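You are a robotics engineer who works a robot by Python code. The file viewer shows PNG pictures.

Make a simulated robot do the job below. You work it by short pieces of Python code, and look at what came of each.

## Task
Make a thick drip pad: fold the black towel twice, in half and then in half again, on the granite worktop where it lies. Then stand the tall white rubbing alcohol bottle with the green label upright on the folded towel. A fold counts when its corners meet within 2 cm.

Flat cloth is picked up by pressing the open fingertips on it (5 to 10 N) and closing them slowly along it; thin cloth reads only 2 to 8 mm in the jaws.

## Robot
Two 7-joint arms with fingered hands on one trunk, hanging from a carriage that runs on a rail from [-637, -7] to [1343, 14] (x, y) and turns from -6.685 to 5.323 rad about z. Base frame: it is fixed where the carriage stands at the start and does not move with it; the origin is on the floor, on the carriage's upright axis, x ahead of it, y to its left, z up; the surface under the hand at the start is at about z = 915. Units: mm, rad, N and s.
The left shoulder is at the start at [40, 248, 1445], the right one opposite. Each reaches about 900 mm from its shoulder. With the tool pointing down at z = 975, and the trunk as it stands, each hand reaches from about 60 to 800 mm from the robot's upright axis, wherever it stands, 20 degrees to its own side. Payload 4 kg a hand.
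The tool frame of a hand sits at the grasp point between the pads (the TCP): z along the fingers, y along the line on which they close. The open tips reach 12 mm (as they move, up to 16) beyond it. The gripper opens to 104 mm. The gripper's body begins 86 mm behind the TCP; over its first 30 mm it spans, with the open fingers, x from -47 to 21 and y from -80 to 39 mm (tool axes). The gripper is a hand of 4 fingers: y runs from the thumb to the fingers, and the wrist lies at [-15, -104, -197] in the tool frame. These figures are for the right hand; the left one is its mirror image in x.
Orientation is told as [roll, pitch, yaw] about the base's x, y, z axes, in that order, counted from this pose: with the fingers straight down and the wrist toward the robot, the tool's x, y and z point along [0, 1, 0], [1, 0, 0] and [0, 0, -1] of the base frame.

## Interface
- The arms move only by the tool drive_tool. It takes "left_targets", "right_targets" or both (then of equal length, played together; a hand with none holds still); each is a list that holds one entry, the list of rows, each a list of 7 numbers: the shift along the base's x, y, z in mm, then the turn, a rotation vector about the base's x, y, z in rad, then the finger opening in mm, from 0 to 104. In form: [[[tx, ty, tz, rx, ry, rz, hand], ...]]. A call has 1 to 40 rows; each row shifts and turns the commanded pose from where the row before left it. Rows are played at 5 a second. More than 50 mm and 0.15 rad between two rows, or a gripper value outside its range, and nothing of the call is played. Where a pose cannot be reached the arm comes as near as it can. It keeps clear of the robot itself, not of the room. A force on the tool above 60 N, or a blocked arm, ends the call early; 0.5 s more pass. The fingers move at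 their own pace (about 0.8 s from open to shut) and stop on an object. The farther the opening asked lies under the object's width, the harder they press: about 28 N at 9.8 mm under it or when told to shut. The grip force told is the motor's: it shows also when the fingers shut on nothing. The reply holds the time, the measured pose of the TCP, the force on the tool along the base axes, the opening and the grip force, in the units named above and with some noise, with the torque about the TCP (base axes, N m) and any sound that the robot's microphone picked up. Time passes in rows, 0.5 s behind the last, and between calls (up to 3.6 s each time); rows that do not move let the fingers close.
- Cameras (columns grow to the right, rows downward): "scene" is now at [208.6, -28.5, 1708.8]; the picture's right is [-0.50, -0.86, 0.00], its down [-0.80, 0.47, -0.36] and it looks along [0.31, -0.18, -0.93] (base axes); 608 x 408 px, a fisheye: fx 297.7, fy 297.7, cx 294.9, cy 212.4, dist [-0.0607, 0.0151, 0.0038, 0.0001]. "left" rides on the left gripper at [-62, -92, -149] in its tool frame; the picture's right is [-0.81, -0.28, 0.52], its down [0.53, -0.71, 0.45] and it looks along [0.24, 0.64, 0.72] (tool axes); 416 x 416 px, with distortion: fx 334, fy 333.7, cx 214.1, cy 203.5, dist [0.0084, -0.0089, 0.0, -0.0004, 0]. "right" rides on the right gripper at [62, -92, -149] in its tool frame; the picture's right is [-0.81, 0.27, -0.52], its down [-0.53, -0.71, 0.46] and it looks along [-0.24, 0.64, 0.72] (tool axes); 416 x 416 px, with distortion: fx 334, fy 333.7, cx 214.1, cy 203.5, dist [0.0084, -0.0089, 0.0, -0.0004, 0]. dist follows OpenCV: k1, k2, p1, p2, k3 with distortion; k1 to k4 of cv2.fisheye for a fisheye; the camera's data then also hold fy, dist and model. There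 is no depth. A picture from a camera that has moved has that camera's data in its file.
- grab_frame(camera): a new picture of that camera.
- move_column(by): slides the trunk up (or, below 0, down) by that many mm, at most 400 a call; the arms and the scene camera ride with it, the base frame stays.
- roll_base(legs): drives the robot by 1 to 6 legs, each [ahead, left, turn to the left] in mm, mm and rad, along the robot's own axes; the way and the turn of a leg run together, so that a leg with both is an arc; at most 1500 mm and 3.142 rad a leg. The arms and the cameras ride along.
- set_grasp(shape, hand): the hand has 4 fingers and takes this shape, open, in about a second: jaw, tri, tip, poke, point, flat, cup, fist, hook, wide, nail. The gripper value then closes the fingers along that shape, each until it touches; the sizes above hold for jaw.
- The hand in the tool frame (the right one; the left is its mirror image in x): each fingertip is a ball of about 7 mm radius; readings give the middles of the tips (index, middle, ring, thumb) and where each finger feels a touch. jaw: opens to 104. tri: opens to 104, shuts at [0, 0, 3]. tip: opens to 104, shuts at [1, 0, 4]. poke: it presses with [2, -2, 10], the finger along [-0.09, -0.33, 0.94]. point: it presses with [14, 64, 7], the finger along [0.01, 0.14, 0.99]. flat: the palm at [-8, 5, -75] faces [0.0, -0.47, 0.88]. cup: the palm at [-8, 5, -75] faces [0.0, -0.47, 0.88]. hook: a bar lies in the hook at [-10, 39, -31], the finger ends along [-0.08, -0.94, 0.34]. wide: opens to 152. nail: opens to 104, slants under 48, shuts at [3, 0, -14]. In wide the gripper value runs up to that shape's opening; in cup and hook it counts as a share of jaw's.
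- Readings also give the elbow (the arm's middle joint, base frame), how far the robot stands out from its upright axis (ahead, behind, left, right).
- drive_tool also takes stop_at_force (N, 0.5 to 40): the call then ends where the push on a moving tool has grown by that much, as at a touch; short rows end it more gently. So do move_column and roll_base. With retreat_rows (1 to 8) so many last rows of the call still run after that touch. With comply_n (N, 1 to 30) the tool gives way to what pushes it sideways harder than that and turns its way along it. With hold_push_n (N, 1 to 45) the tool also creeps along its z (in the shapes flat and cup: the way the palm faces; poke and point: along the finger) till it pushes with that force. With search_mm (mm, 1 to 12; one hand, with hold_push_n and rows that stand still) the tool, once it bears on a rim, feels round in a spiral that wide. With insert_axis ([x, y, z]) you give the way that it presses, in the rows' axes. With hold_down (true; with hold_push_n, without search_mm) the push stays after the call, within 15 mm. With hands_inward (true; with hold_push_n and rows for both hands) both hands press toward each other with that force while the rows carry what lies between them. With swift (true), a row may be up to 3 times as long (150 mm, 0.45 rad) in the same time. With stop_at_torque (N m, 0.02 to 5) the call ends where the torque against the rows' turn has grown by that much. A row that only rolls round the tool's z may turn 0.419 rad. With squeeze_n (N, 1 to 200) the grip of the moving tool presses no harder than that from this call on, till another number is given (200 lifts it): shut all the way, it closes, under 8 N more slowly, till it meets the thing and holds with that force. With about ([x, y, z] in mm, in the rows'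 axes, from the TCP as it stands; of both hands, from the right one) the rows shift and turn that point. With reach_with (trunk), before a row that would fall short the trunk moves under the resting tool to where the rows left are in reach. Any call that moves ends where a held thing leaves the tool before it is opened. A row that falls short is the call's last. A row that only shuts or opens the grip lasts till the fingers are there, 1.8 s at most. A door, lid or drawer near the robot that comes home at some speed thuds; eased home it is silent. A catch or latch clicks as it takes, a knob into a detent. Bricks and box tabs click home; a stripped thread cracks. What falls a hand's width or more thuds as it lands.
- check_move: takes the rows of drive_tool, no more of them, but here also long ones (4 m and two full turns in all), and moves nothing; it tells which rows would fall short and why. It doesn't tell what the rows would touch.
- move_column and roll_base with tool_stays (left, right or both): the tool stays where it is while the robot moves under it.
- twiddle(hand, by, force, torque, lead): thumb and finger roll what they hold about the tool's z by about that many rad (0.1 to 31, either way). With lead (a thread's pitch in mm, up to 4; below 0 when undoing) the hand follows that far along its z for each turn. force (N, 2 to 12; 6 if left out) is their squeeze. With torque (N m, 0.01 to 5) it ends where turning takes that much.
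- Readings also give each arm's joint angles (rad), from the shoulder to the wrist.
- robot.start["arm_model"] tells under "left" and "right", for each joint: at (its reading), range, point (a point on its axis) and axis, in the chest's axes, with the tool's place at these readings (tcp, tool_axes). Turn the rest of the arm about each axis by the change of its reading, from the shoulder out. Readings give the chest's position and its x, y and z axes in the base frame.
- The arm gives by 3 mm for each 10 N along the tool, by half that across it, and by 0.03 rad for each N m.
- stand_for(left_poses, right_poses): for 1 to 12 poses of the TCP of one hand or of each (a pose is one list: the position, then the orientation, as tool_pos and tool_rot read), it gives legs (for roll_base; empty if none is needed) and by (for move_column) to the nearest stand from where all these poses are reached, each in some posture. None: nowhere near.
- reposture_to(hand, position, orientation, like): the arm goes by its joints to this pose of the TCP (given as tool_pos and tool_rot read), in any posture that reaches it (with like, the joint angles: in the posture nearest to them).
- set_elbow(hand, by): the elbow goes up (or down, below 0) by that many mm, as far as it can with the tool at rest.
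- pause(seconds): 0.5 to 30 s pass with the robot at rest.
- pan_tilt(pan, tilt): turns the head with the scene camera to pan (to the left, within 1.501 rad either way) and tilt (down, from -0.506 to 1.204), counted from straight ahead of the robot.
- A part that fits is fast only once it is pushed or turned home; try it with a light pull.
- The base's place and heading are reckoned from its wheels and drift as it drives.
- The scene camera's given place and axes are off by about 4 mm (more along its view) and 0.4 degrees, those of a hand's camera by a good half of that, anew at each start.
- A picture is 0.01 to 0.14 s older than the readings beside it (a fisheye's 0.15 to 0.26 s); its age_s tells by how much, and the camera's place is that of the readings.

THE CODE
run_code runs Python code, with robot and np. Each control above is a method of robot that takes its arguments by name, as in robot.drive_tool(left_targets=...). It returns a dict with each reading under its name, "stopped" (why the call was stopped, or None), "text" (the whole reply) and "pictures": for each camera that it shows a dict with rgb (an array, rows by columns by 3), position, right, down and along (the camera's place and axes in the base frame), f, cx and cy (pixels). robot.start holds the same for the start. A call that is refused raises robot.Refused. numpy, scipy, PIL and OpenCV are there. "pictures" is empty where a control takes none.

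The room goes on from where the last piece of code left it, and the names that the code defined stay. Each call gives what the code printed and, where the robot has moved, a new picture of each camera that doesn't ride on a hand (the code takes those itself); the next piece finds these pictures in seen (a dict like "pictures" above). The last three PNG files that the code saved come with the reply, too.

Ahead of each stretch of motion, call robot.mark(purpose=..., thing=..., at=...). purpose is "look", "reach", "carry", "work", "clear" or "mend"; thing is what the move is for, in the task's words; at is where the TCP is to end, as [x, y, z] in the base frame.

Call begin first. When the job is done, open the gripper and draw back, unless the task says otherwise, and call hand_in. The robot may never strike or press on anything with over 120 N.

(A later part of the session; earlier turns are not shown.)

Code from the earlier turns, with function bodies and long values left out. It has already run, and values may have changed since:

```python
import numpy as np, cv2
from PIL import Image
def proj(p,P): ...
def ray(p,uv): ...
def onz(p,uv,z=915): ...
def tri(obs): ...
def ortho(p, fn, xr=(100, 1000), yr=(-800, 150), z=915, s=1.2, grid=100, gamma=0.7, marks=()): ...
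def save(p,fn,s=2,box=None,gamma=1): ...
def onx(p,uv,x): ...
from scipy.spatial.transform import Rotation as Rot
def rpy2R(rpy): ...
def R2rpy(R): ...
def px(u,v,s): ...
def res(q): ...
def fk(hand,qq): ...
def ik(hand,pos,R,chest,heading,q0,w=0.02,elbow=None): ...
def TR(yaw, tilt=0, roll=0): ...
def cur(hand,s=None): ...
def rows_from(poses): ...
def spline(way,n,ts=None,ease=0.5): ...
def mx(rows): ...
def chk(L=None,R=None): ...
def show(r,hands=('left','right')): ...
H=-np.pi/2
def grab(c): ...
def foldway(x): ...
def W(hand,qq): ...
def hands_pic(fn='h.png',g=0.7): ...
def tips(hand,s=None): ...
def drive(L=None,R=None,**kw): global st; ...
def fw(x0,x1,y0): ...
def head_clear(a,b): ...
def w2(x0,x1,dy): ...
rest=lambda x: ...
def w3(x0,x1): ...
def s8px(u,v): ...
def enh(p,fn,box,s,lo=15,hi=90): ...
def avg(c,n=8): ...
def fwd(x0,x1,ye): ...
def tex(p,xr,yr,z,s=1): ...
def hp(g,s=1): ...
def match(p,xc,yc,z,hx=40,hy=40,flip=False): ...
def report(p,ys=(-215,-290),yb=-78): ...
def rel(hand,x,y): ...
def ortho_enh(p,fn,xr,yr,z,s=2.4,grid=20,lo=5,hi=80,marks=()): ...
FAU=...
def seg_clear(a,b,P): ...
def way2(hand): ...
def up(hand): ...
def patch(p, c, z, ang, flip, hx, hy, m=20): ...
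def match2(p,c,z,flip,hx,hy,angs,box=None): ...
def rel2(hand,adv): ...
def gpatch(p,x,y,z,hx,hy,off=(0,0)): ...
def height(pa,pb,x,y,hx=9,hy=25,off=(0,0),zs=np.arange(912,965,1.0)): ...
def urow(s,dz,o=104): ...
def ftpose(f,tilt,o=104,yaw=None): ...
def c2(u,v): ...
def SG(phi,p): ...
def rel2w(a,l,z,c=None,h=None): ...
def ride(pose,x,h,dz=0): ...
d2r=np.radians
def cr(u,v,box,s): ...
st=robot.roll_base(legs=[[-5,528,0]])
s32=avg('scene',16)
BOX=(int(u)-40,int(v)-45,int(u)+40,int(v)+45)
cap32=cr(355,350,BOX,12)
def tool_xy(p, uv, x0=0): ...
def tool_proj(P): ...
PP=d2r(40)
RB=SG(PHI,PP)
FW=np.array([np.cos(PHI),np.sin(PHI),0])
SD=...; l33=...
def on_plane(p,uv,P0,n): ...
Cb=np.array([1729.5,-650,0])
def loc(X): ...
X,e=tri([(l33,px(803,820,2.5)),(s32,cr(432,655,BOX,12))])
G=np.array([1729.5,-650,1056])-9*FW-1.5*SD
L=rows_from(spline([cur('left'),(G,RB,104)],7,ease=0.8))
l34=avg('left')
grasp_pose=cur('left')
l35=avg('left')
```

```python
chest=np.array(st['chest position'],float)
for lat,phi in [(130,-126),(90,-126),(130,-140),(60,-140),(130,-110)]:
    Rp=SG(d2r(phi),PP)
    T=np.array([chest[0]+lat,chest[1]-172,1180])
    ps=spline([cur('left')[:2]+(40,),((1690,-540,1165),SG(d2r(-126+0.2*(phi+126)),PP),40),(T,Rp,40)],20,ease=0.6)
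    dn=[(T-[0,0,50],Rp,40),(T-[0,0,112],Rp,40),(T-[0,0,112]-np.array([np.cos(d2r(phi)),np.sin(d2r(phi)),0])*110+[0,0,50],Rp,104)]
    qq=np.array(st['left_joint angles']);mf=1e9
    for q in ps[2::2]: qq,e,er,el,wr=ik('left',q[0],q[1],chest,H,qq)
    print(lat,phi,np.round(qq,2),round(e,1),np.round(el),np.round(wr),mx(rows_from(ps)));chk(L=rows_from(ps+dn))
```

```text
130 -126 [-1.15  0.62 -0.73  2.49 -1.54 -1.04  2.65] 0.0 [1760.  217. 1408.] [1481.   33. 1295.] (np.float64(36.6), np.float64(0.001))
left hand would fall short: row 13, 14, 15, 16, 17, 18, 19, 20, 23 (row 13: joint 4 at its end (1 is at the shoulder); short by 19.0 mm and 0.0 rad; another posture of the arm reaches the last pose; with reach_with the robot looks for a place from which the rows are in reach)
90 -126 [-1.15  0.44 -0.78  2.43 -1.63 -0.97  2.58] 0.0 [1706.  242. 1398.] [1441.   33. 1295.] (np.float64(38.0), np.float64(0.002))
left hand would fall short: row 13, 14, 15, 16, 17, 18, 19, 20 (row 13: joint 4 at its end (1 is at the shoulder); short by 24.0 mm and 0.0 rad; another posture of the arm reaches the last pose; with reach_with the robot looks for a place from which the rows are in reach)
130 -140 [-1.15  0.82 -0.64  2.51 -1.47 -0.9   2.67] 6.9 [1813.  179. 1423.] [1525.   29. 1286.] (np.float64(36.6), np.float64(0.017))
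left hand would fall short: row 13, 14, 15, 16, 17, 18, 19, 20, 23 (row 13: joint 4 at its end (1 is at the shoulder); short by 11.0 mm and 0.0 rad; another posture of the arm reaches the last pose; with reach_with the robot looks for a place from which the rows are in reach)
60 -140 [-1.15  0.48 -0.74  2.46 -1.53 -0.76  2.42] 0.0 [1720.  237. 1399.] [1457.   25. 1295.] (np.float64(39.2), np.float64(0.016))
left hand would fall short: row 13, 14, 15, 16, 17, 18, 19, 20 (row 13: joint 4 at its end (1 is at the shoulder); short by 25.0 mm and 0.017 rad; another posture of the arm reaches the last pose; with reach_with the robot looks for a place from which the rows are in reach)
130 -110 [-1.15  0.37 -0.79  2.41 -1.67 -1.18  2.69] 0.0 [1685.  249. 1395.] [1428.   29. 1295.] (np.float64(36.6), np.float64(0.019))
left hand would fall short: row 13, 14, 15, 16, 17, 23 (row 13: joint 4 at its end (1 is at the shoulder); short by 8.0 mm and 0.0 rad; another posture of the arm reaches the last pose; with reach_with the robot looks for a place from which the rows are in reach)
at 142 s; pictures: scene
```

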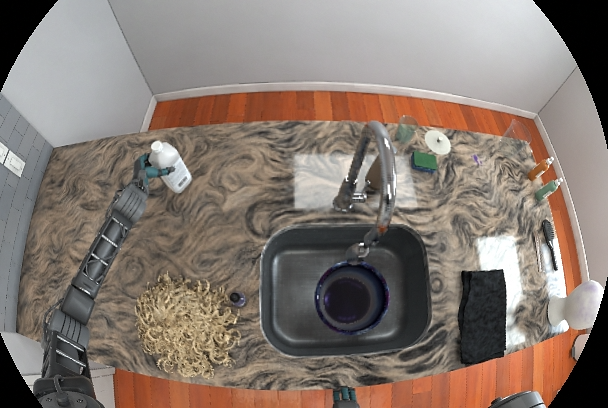

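```python
res_=None
for lat,phi,zc in [(55,-120,1120),(55,-110,1115),(40,-110,1105),(55,-100,1110)]:
    Rp=SG(d2r(phi),PP);Fp=np.array([np.cos(d2r(phi)),np.sin(d2r(phi)),0])
    T=np.array([chest[0]+lat,chest[1]-172,zc])
    ps=spline([cur('left')[:2]+(40,),((1560,-520,zc+5),SG(d2r(-126+0.3*(phi+126)),PP),40),((1415,-360,zc+5),SG(d2r(-126+0.7*(phi+126)),PP),40),(T,Rp,40)],22,ease=0.6)
    dn=[(np.r_[T[:2],1070],Rp,40),(np.r_[T[:2],1085]-Fp*85,Rp,104),(np.r_[T[:2],1110]-Fp*140,Rp,104)]
    qq=np.array(st['left_joint angles'])
    for q in ps[2::2]: qq,e,er,el,wr=ik('left',q[0],q[1],chest,H,qq)
    P=np.array([q[0] for q in ps])
    print(lat,phi,np.round(qq,2),round(e,1),np.round(el),np.round(wr),mx(rows_from(ps)),'small bottle',np.linalg.norm(P[:,:2]-[1507,-266],axis=1).min().round(),'tap',np.linalg.norm(P[:,None]-FAU[None],axis=2).min().round())
    t=robot.check_move(left_targets=[rows_from(ps+dn)])['text'];print(t[:200].split('left fingertips')[0])
    if t.startswith('every') and res_ is None: res_=(lat,phi,zc,ps,T,Rp,Fp)
```

```text
55 -120 [-0.6   0.5  -1.2   2.17 -1.43 -1.47  2.7 ] 0.0 [1720.  134. 1289.] [1386.   33. 1235.] (np.float64(41.5), np.float64(0.007)) small bottle 106.0 tap 220.0
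left hand would fall short: row 25 (row 25: joint 7 at its end (1 is at the shoulder); short by 9.0 mm and 0.0 rad; another posture of the arm reaches the last pose; with reach_with the robot looks fo
55 -110 [-0.59  0.39 -1.2   2.09 -1.44 -1.61  2.76] 0.0 [1686.  137. 1276.] [1353.   29. 1230.] (np.float64(41.4), np.float64(0.02)) small bottle 106.0 tap 220.0
left hand would fall short: row 25 (row 25: joint 7 at its end (1 is at the shoulder); short by 26.0 mm and 0.0 rad; another posture of the arm reaches the last pose; with reach_with the robot looks f
40 -110 [-0.58  0.34 -1.2   2.02 -1.46 -1.6   2.77] 0.0 [1669.  139. 1271.] [1338.   29. 1220.] (np.float64(40.7), np.float64(0.02)) small bottle 114.0 tap 216.0
left hand would fall short: row 25 (row 25: joint 7 at its end (1 is at the shoulder); short by 6.0 mm and 0.0 rad; another posture of the arm reaches the last pose; with reach_with the robot looks fo
55 -100 [-0.57  0.28 -1.2   2.   -1.44 -1.74  2.82] 0.0 [1651.  136. 1265.] [1321.   18. 1225.] (np.float64(41.4), np.float64(0.032)) small bottle 106.0 tap 220.0
left hand would fall short: row 25 (row 25: joint 7 at its end (1 is at the shoulder); short by 61.0 mm and 0.0 rad; another posture of the arm reaches the last pose; with reach_with the robot looks f
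at 142 s; pictures: scene
```

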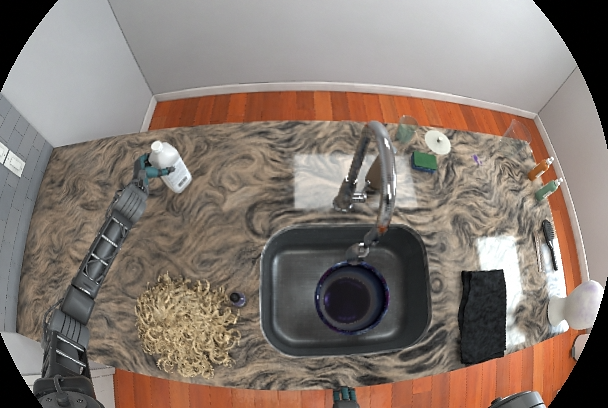

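```python
phi=-128;zc=1120;lat=45
Rp=SG(d2r(phi),PP);Fp=np.array([np.cos(d2r(phi)),np.sin(d2r(phi)),0])
T=np.array([chest[0]+lat,chest[1]-172,zc])
ps=spline([cur('left')[:2]+(40,),((1560,-520,zc+5),SG(d2r(-126.5),PP),40),((1408,-360,zc+5),SG(d2r(-127.5),PP),40),(T,Rp,40)],24,ease=0.7)
dn=[(np.r_[T[:2],1070],Rp,40),(np.r_[T[:2],1085]-Fp*85,Rp,104),(np.r_[T[:2],1110]-Fp*120,Rp,104)]
t=robot.check_move(left_targets=[rows_from(ps+dn)])['text'];print(t[:200].split('left fingertips')[0],mx(rows_from(ps)))
if t.startswith('every'):
    robot.mark(purpose="carry",thing="rubbing alcohol bottle",at=[700,-163,1072])
    drive(L=rows_from(ps));show(st,('left',))
    l36=grab('left');Image.fromarray(np.hstack([l34['rgb'],l36['rgb']])).resize((1664,832),Image.LANCZOS).save('h.png')
```

```text
every row is in reach
 (np.float64(39.9), np.float64(0.003))
t 147.9 stopped None
left_tool_pos: [1387.0, -158.6, 1121.0]
left_tool_rot: [-0.875, 0.002, -0.661]
left_wrist_force: [-0.5, 0.0, -5.0]
left_moment: [0.04, -0.02, 0.0]
left_opening: 73.3
left_grasp_force: 27.9
left_fingertips: [[-6.3, 42.9, 3.6], [10.1, 45.4, 3.8], [26.9, 44.5, 0.1], [1.1, -39.3, 4.3]]
left_touch: [[-5.8, 39.5, 3.6], [11.3, 39.2, 3.6], -, [1.8, -34.0, 3.9]]
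left_joint angles: [-0.616, 0.559, -1.175, 2.21, -1.414, -1.344, 2.642]
left_elbow: [1736.9, 133.6, 1296.0]
left joints allow a turn about the tool's z of: [3.665, -1.571]
trunk travel left (down, up): [-662.0, 101.0]
robot x, y, heading: [1341.1, 13.9, -1.572]
chest position: [1340.9, 13.8, 1540.4]
at 148 s; pictures: scene, h.png
```

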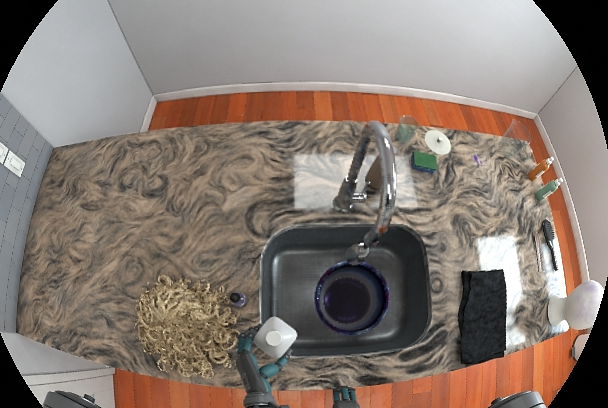

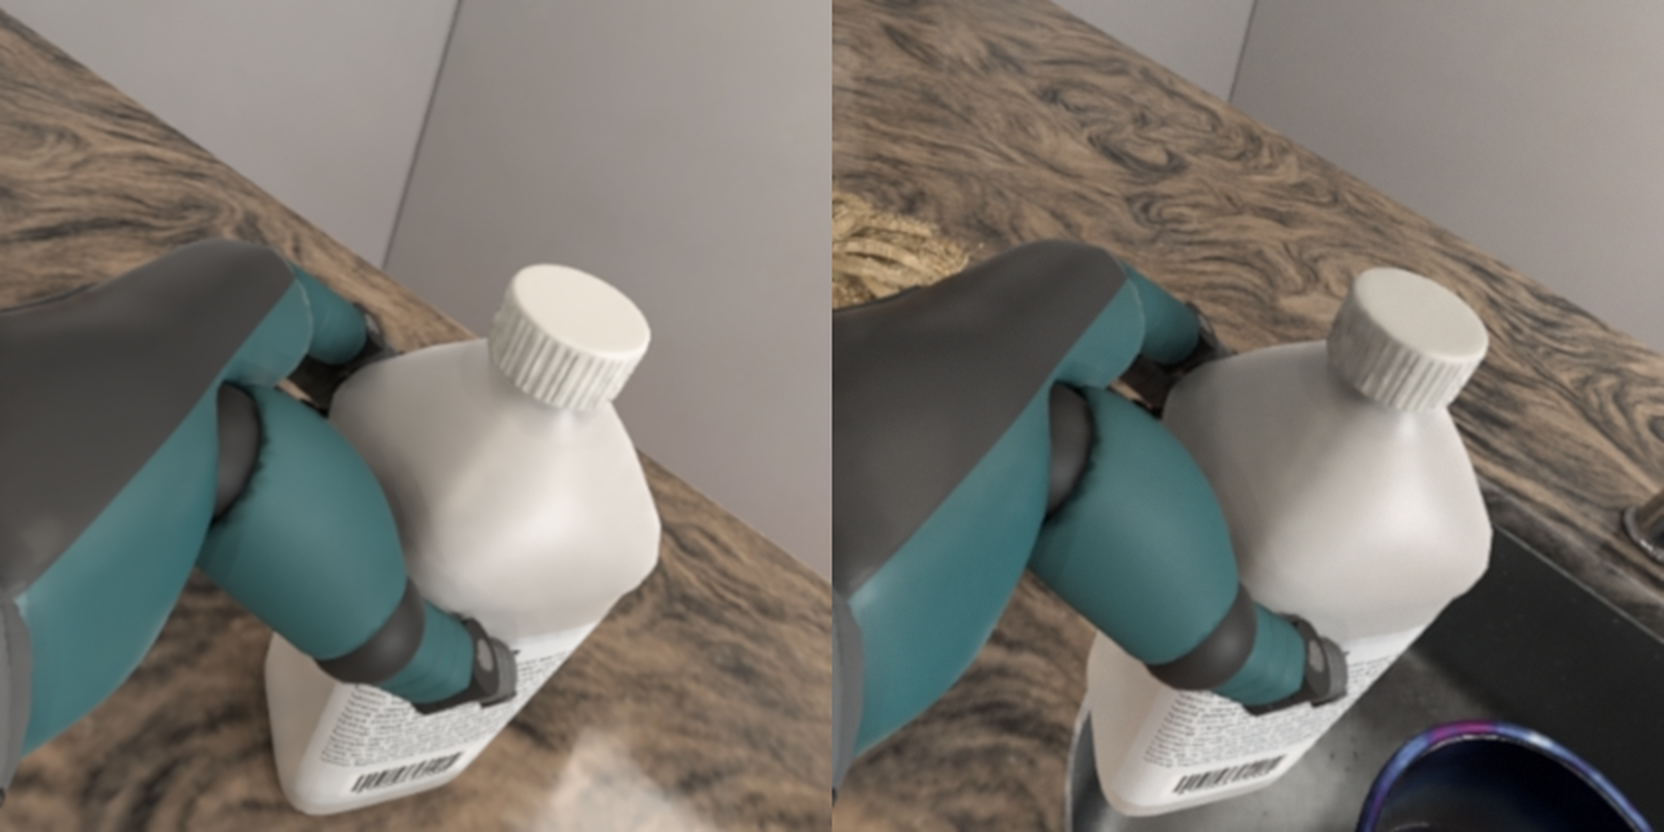

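```python
robot.mark(purpose="carry",thing="rubbing alcohol bottle",at=[703,-166,1121])
st=robot.roll_base(legs=[[7,-684,0]]);show(st)
s37=avg('scene');l37=avg('left');r37=avg('right');hands_pic(g=0.55)
bc=np.array(st['left_tool_pos'])+Fp*9
ortho_enh(s37,'o37.png',(560,860),(-380,40),930,s=3,marks=[bc]);print(bc)
```

```text
t 151.7 stopped None
left_tool_pos: [706.4, -165.8, 1121.2]
left_tool_rot: [-0.875, 0.0, -0.652]
left_wrist_force: [-1.0, -0.4, -5.4]
left_moment: [0.07, -0.02, -0.02]
left_opening: 71.4
left_grasp_force: 27.6
left_fingertips: [[-6.3, 42.9, 3.6], [10.1, 45.4, 3.8], [26.9, 44.5, 0.1], [-0.6, -39.0, 3.8]]
left_touch: [[-5.4, 39.9, 3.7], [10.9, 39.7, 3.8], -, [-0.1, -33.8, 3.7]]
left_joint angles: [-0.616, 0.557, -1.175, 2.206, -1.415, -1.344, 2.642]
left_elbow: [1054.3, 127.0, 1293.8]
right_tool_pos: [550.0, 26.2, 1014.2]
right_tool_rot: [0.003, 0.002, -1.631]
right_wrist_force: [0.4, -0.1, 0.3]
right_moment: [0.01, 0.01, 0.01]
right_opening: 71.8
right_grasp_force: 0.0
right_fingertips: [[5.7, 41.7, 3.7], [-11.7, 41.8, 3.4], [-27.6, 43.1, -0.3], [-0.2, -43.6, 3.0]]
right_joint angles: [-0.726, 0.742, -1.295, 2.103, -1.218, -1.34, 1.768]
right_elbow: [211.6, 126.9, 1339.8]
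trunk travel left (down, up): [-661.0, 102.0]
robot x, y, heading: [662.4, 8.5, -1.562]
chest position: [658.9, 7.3, 1539.1]
[ 700.85904672 -172.89209678 1121.2       ]
at 152 s; pictures: scene, h.png, o37.png
```

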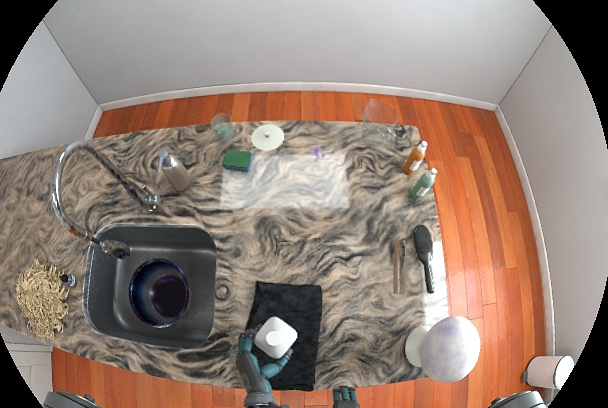

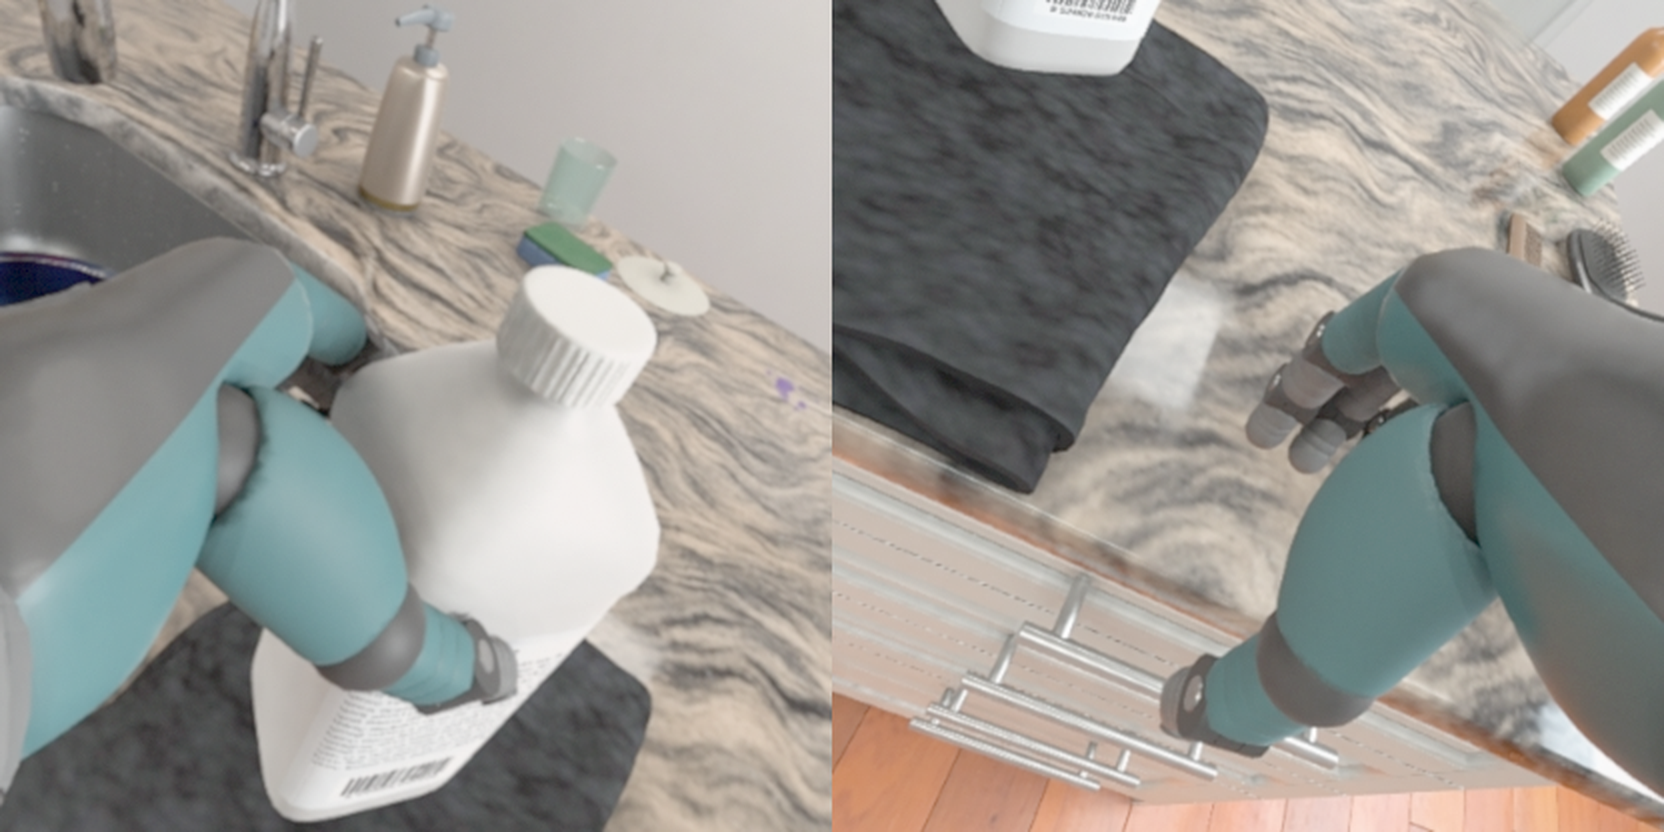

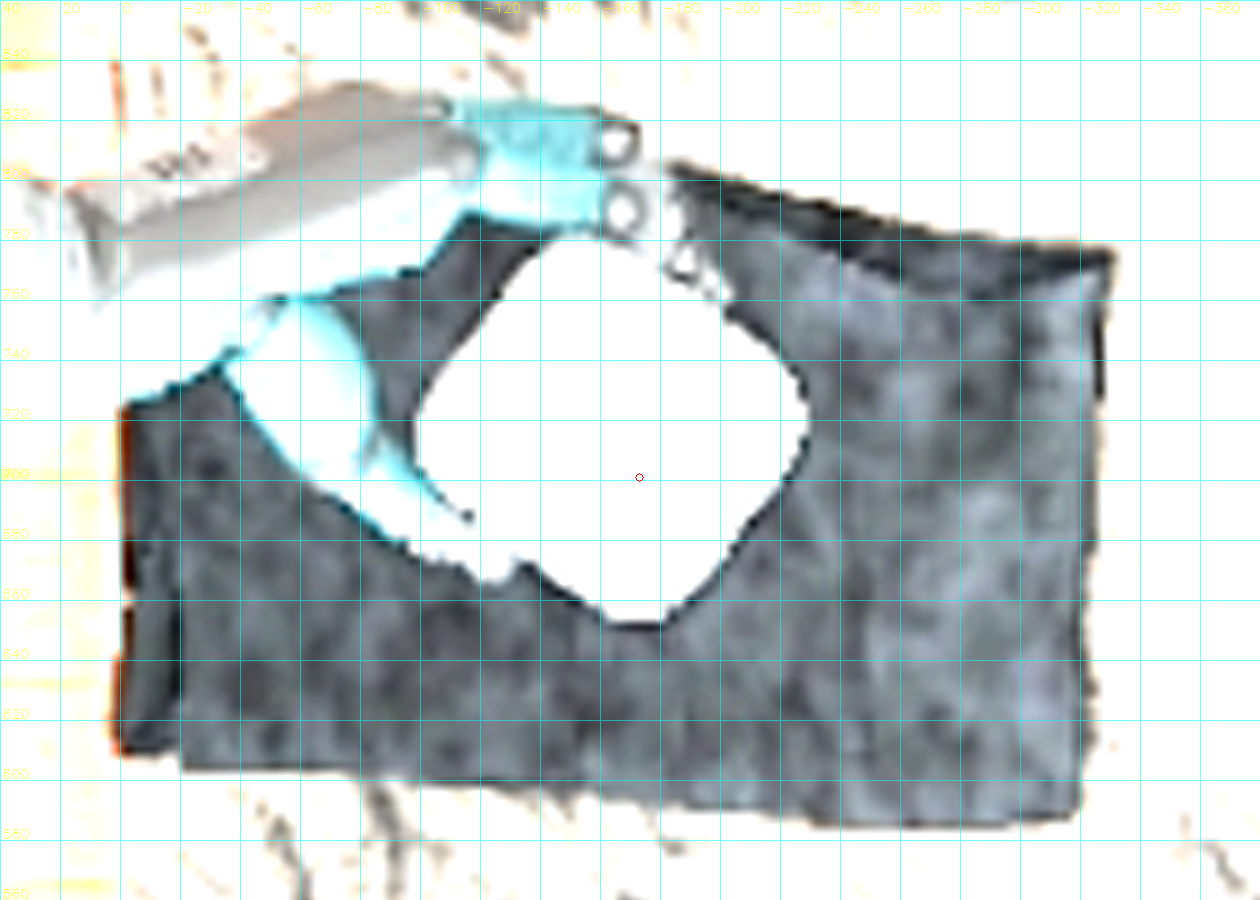

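```python
# swing of the bottle in the grip, from the barcode and the cap
g34=cv2.cvtColor(l34['rgb'],cv2.COLOR_RGB2GRAY).astype(np.float32);g37=cv2.cvtColor(l37['rgb'],cv2.COLOR_RGB2GRAY).astype(np.float32)
def shift(box):
    t=g34[box[1]:box[3],box[0]:box[2]];w=g37[box[1]-10:box[3]+10,box[0]-14:box[2]+14]
    m=cv2.matchTemplate(cv2.resize(w,None,fx=4,fy=4,interpolation=cv2.INTER_CUBIC),cv2.resize(t,None,fx=4,fy=4,interpolation=cv2.INTER_CUBIC),cv2.TM_CCOEFF_NORMED);i,j=np.unravel_index(m.argmax(),m.shape);return j/4-14,i/4-10,m.max()
sh=shift((180,376,228,394));print(sh)
Pg=grasp_pose[0];Xb=on_plane(l34,(204,386),Pg-SD*35,SD);print(Xb)
d1=proj(l34,[Pg+Rot.from_rotvec(SD*d2r(1)).apply(Xb-Pg)])[0]-proj(l34,[Xb])[0];sw=float(np.array(sh[:2])@d1/(d1@d1));print(d1,'swing deg',sw)
sw=float(np.clip(sw,-5,5))
Rq=SG(d2r(phi)+0.008,PP-d2r(sw))
T2=np.array([696,-170,0])-Fp*8
robot.mark(purpose="carry",thing="rubbing alcohol bottle",at=[float(round(T2[0])),float(round(T2[1])),1069])
drive(L=rows_from(spline([cur('left')[:2]+(40,),(T2+[0,0,1080],Rq,40)],5,ease=0.8)));print(st['left_tool_pos'],st['left_wrist_force'])
drive(L=[[0,0,-2,0,0,0,40]]*9,stop_at_force=4);show(st,('left',))
l38,r38=hands_pic(g=0.55)
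```

```text
(np.float64(-5.0), np.float64(2.0), np.float32(0.9326844))
[1700.49910602 -627.31391544  966.82625085]
[-2.23656798  0.58342766] swing deg 2.311541081747793
[702.0, -163.1, 1079.9] [-0.1, -0.3, -5.7]
t 155.8 stopped stopped in row 7 (left hand): the force on the tool changed by as much as was asked; the commanded pose now lies on the row's line, as far along as the tool got
left_tool_pos: [701.5, -164.2, 1071.6]
left_tool_rot: [-0.91, -0.001, -0.655]
left_wrist_force: [0.8, -0.1, -1.4]
left_moment: [0.02, -0.05, -0.02]
left_opening: 70.8
left_grasp_force: 27.9
left_fingertips: [[-6.3, 42.9, 3.6], [11.2, 43.7, 2.7], [26.9, 44.5, 0.1], [-1.3, -39.3, 3.0]]
left_touch: [[-5.9, 40.0, 4.0], [11.6, 39.6, 3.9], -, [-0.5, -34.3, 3.6]]
left_joint angles: [-0.576, 0.524, -1.164, 2.028, -1.445, -1.297, 2.805]
left_elbow: [1042.4, 122.2, 1285.7]
left joints allow a turn about the tool's z of: [4.014, -2.269]
trunk travel left (down, up): [-662.0, 101.0]
robot x, y, heading: [662.0, 8.5, -1.562]
chest position: [657.4, 8.3, 1539.7]
stopped in row 7 (left hand): the force on the tool changed by as much as was asked; the commanded pose now lies on the row's line, as far along as the tool got
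at 156 s; pictures: scene, h.png
```

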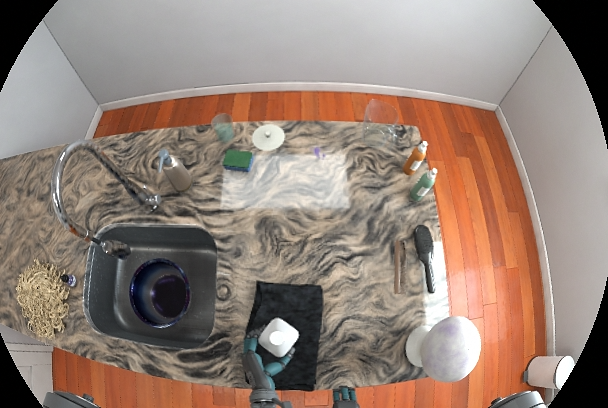

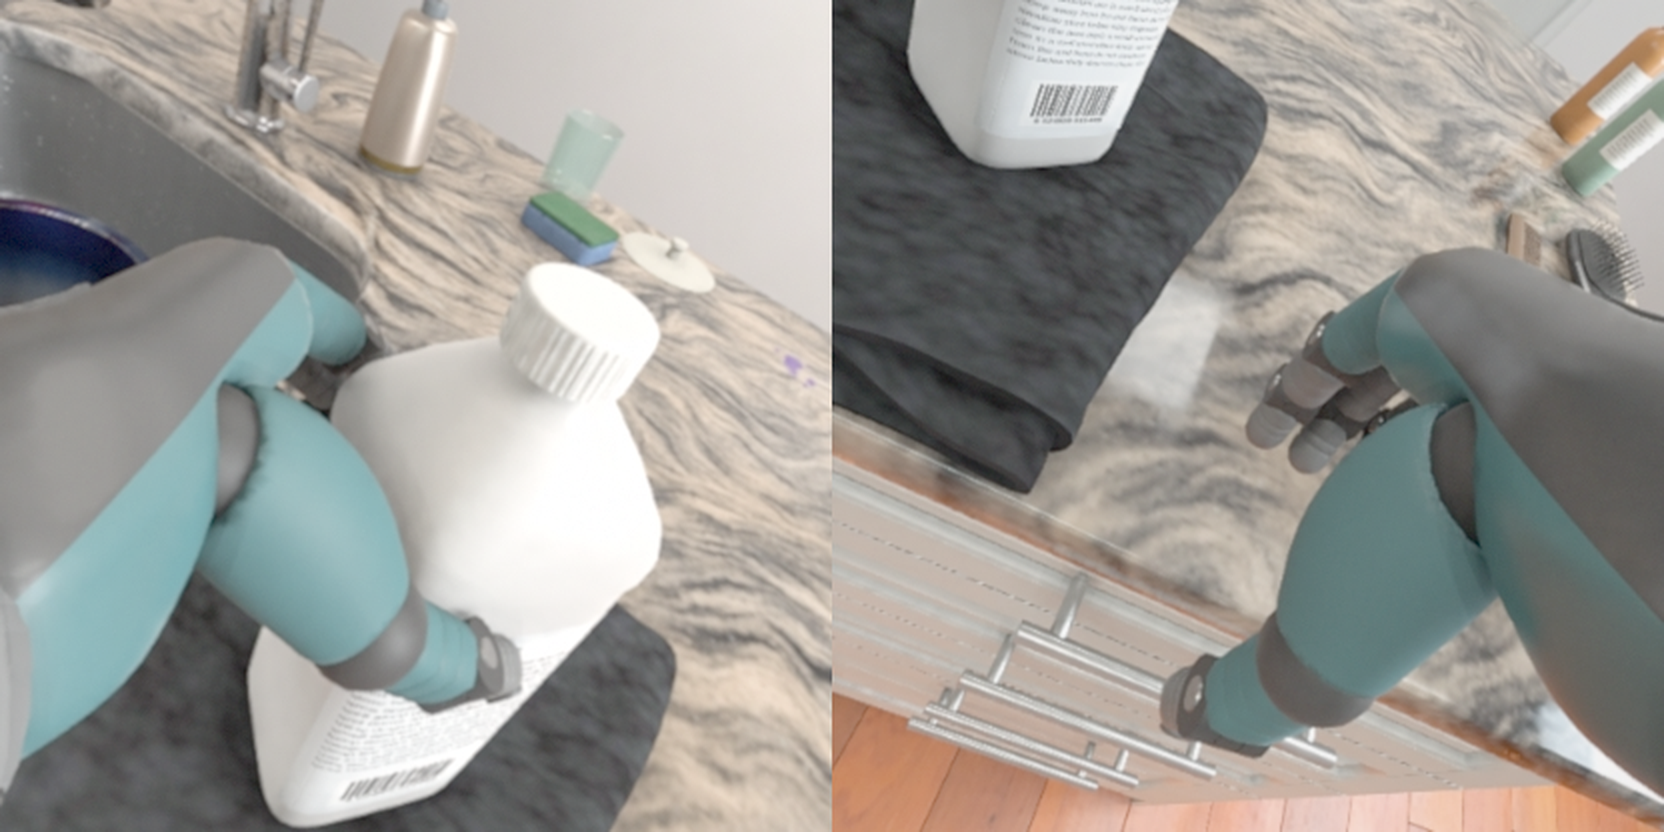

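```python
p,R,o=cur('left'); print(p,R,o, Fp)
print(st['text'])
```

```text
[ 701.5 -164.2 1071.6] [[ 0.37449501  0.79304753 -0.48044677]
 [ 0.48624886 -0.60915894 -0.62648817]
 [-0.78950334  0.001      -0.61374544]] 70.8 [-0.61566148 -0.78801075  0.        ]
time: 155.8
left_tool_pos: [701.5, -164.2, 1071.6]
left_tool_rot: [-0.91, -0.001, -0.655]
left_wrist_force: [0.8, -0.1, -1.4]
left_moment: [0.02, -0.05, -0.02]
left_opening: 70.8
left_grasp_force: 27.9
left_shape: jaw
left_fingertips: [[-6.3, 42.9, 3.6], [11.2, 43.7, 2.7], [26.9, 44.5, 0.1], [-1.3, -39.3, 3.0]]
left_touch: [[-5.9, 40.0, 4.0], [11.6, 39.6, 3.9], -, [-0.5, -34.3, 3.6]]
left_joint angles: [-0.576, 0.524, -1.164, 2.028, -1.445, -1.297, 2.805]
left_elbow: [1042.4, 122.2, 1285.7]
right_tool_pos: [550.0, 26.3, 1014.0]
right_tool_rot: [0.003, 0.002, -1.631]
right_wrist_force: [0.6, 0.3, 0.8]
right_moment: [0.0, -0.02, -0.01]
right_opening: 71.8
right_grasp_force: 0.1
right_shape: jaw
right_fingertips: [[5.7, 41.7, 3.7], [-11.7, 41.8, 3.4], [-27.6, 43.1, -0.3], [-0.2, -43.6, 3.0]]
right_joint angles: [-0.726, 0.74, -1.295, 2.101, -1.218, -1.34, 1.768]
right_elbow: [211.6, 126.5, 1340.8]
left joints allow a turn about the tool's z of: [4.014, -2.269]
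trunk travel left (down, up): [-662.0, 101.0]
robot x, y, heading: [662.0, 8.5, -1.562]
stands out: [243.0, 197.0, 459.0, 518.0]
chest position: [657.4, 8.3, 1539.7]
chest axes: [[0.0092, -1.0, 0.0], [1.0, 0.0092, 0.0], [0.0, 0.0, 1.0]]
head pan, tilt: [0.0, 1.199]
stopped in row 7 (left hand): the force on the tool changed by as much as was asked; the commanded pose now lies on the row's line, as far along as the tool got
at 156 s; pictures: none, as the robot has not moved
```

```python
p,R,o=cur('left')
rel=[[0,0,-0.4,0,0,0,72],[0,0,0,0,0,0,78],[0,0,0,0,0,0,90],[0,0,0,0,0,0,104],[0,0,0,0,0,0,104]]
end=p-Fp*140+np.array([0,0,45.])
way=[(p,R,104),(p-Fp*60+[0,0,12],R,104),(end,R,104)]
ret=rows_from(spline(way,9,ease=0.6))
print(np.round(ret,1)); print(end)
chk(L=rel+ret)
hands_pic()
```

```text
[[  5.7   7.3   1.2   0.    0.    0.  104. ]
 [  8.7  11.2   2.4   0.    0.    0.  104. ]
 [ 11.1  14.2   3.8   0.    0.    0.  104. ]
 [ 12.5  15.9   5.1   0.    0.    0.  104. ]
 [ 12.8  16.4   6.5   0.    0.    0.  104. ]
 [ 12.1  15.4   7.6   0.    0.    0.  104. ]
 [ 10.4  13.3   7.6   0.    0.    0.  104. ]
 [  7.9  10.2   6.5   0.    0.    0.  104. ]
 [  5.1   6.5   4.4   0.    0.    0.  104. ]]
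[ 787.69260655  -53.8784945  1116.6       ]
left hand would fall short: row 13, 14 (row 13: joint 7 at its end (1 is at the shoulder); short by 6.0 mm and 0.017 rad; another posture of the arm reaches the last pose; with reach_with the robot looks for a place from which the rows are in reach)
at 156 s; pictures: scene, h.png
```

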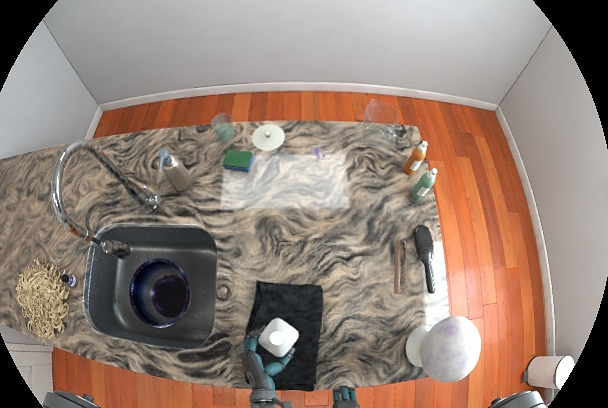

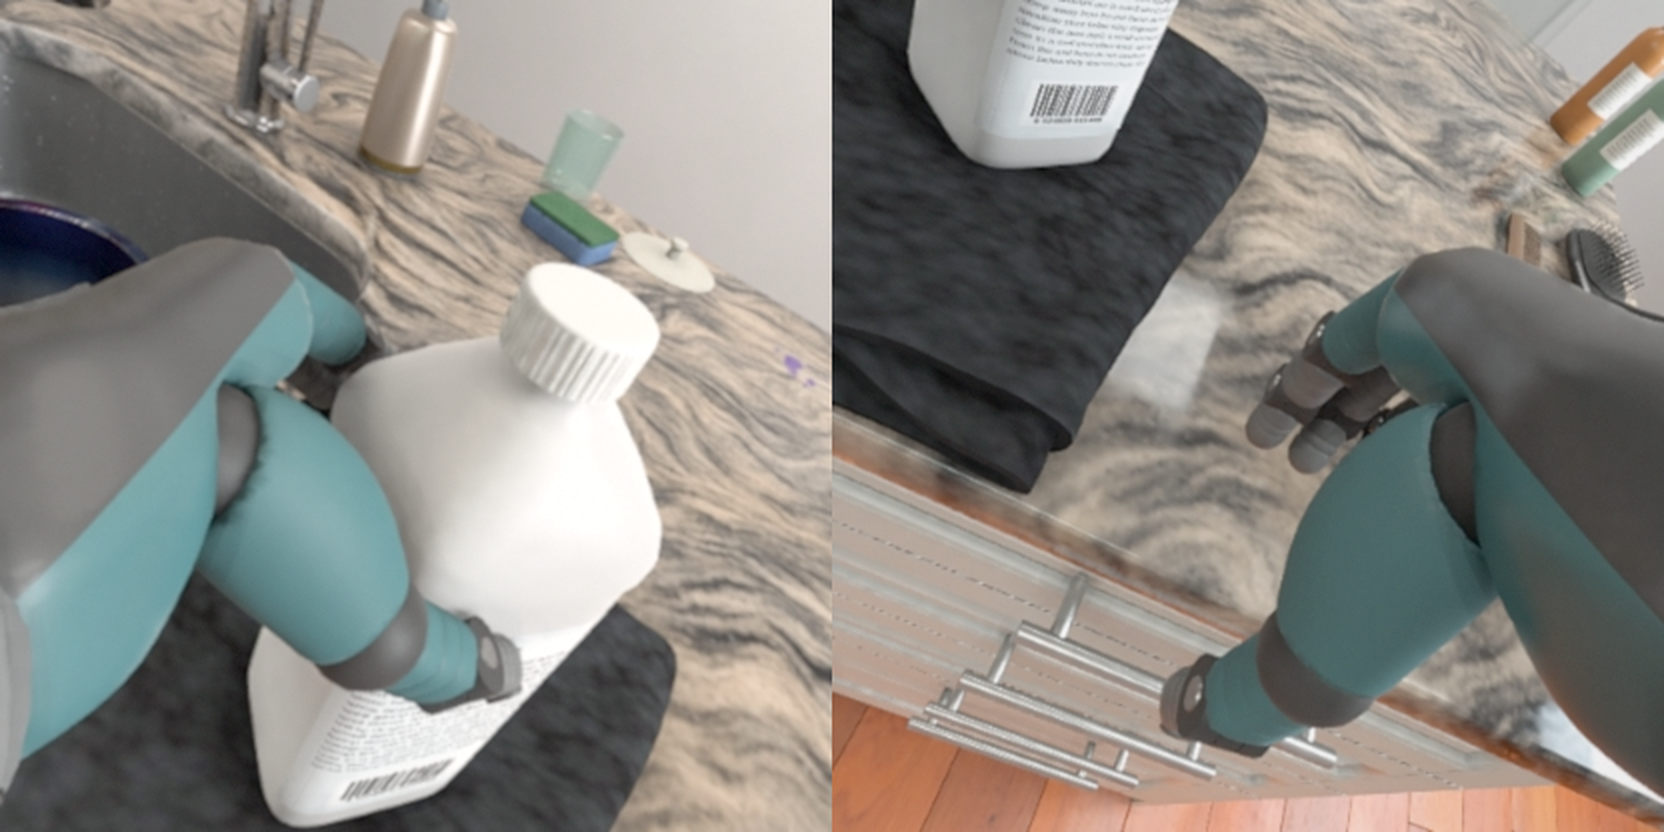

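```python
for pit,dist,up in ((46,140,45),(50,150,60)):
    end=p-Fp*dist+np.array([0,0,up])
    Re=SG(d2r(-128),d2r(pit))
    way=[(p,R,104),(p-Fp*60+[0,0,14],R,104),(end,Re,104)]
    ret=rows_from(spline(way,9,ease=0.6))
    print(pit,end,mx(ret)); chk(L=rel+ret)
```

```text
46 [ 787.69260655  -53.8784945  1116.6       ] (np.float64(21.8), np.float64(0.036))
every row is in reach
50 [ 793.8492213   -45.99838696 1131.6       ] (np.float64(23.9), np.float64(0.051))
every row is in reach
at 156 s; pictures: scene
```

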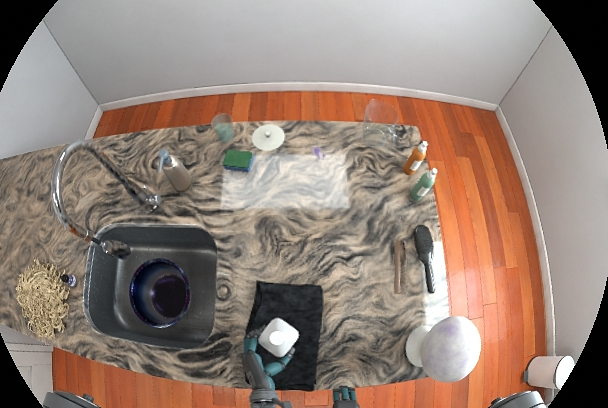

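```python
robot.mark(purpose="clear",thing="rubbing alcohol bottle",at=[float(v) for v in end])
drive(L=rel+ret)
print(st['text'])
hands_pic()
```

```text
time: 159.8
left_tool_pos: [793.2, -45.2, 1130.8]
left_tool_rot: [-0.698, 0.0, -0.663]
left_wrist_force: [-0.9, -0.2, 0.4]
left_moment: [0.02, -0.02, 0.03]
left_opening: 103.3
left_grasp_force: 0.1
left_shape: jaw
left_fingertips: [[-5.9, 56.6, 3.5], [10.7, 59.2, 3.8], [27.9, 59.7, 1.7], [0.9, -59.3, 1.4]]
left_joint angles: [-0.881, 0.859, -1.229, 2.313, -1.536, -1.496, 2.775]
left_elbow: [1131.4, 145.0, 1382.9]
right_tool_pos: [549.9, 26.3, 1014.0]
right_tool_rot: [0.001, 0.002, -1.631]
right_wrist_force: [0.9, -0.1, 0.3]
right_moment: [-0.03, 0.0, 0.0]
right_opening: 71.8
right_grasp_force: 0.0
right_shape: jaw
right_fingertips: [[5.7, 41.7, 3.7], [-11.7, 41.8, 3.4], [-27.6, 43.1, -0.3], [-0.2, -43.6, 3.0]]
right_joint angles: [-0.726, 0.742, -1.295, 2.103, -1.218, -1.34, 1.768]
right_elbow: [211.6, 126.5, 1340.8]
left joints allow a turn about the tool's z of: [2.793, -0.698]
trunk travel left (down, up): [-662.0, 101.0]
robot x, y, heading: [662.0, 8.5, -1.562]
stands out: [243.0, 208.0, 549.0, 518.0]
chest position: [657.4, 8.3, 1539.7]
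chest axes: [[0.0092, -1.0, 0.0], [1.0, 0.0092, 0.0], [0.0, 0.0, 1.0]]
head pan, tilt: [0.0, 1.199]
at 160 s; pictures: scene, h.png
```

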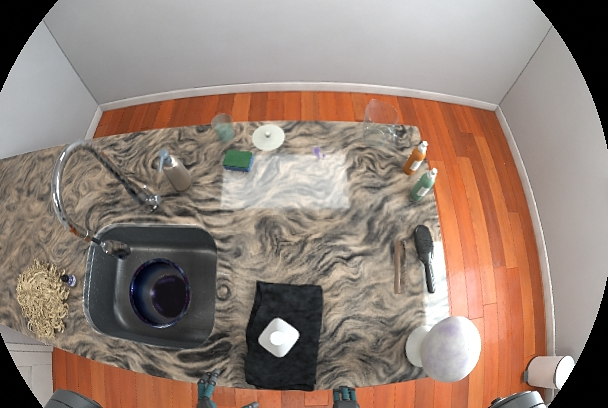

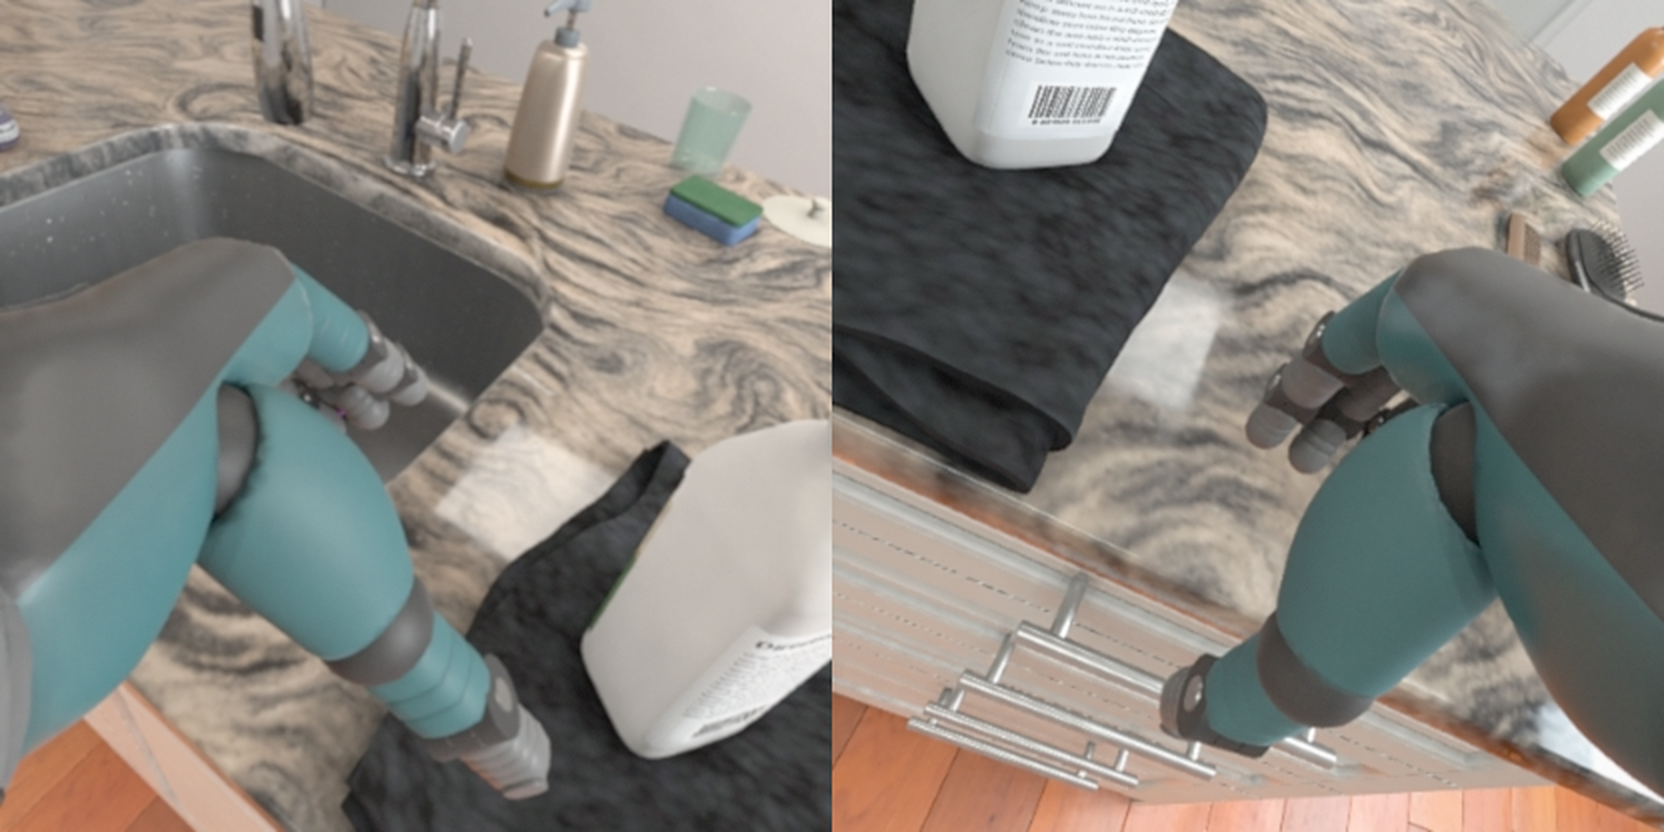

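```python
sc=avg('scene',8); l=avg('left',6); r=avg('right',6)
a=np.asarray(sc['rgb'],float)[265:408,225:345]
Image.fromarray((255*np.clip(a/255.,0,1)**0.5).astype(np.uint8)).resize((960,1144),Image.LANCZOS).save('s.png')
a=np.hstack([l['rgb'],r['rgb']]).astype(float)
Image.fromarray((255*np.clip(a/120.,0,1)**0.7).astype(np.uint8)).resize((1664,832),Image.LANCZOS).save('h.png')
```

```text
at 160 s; pictures: s.png, h.png
```

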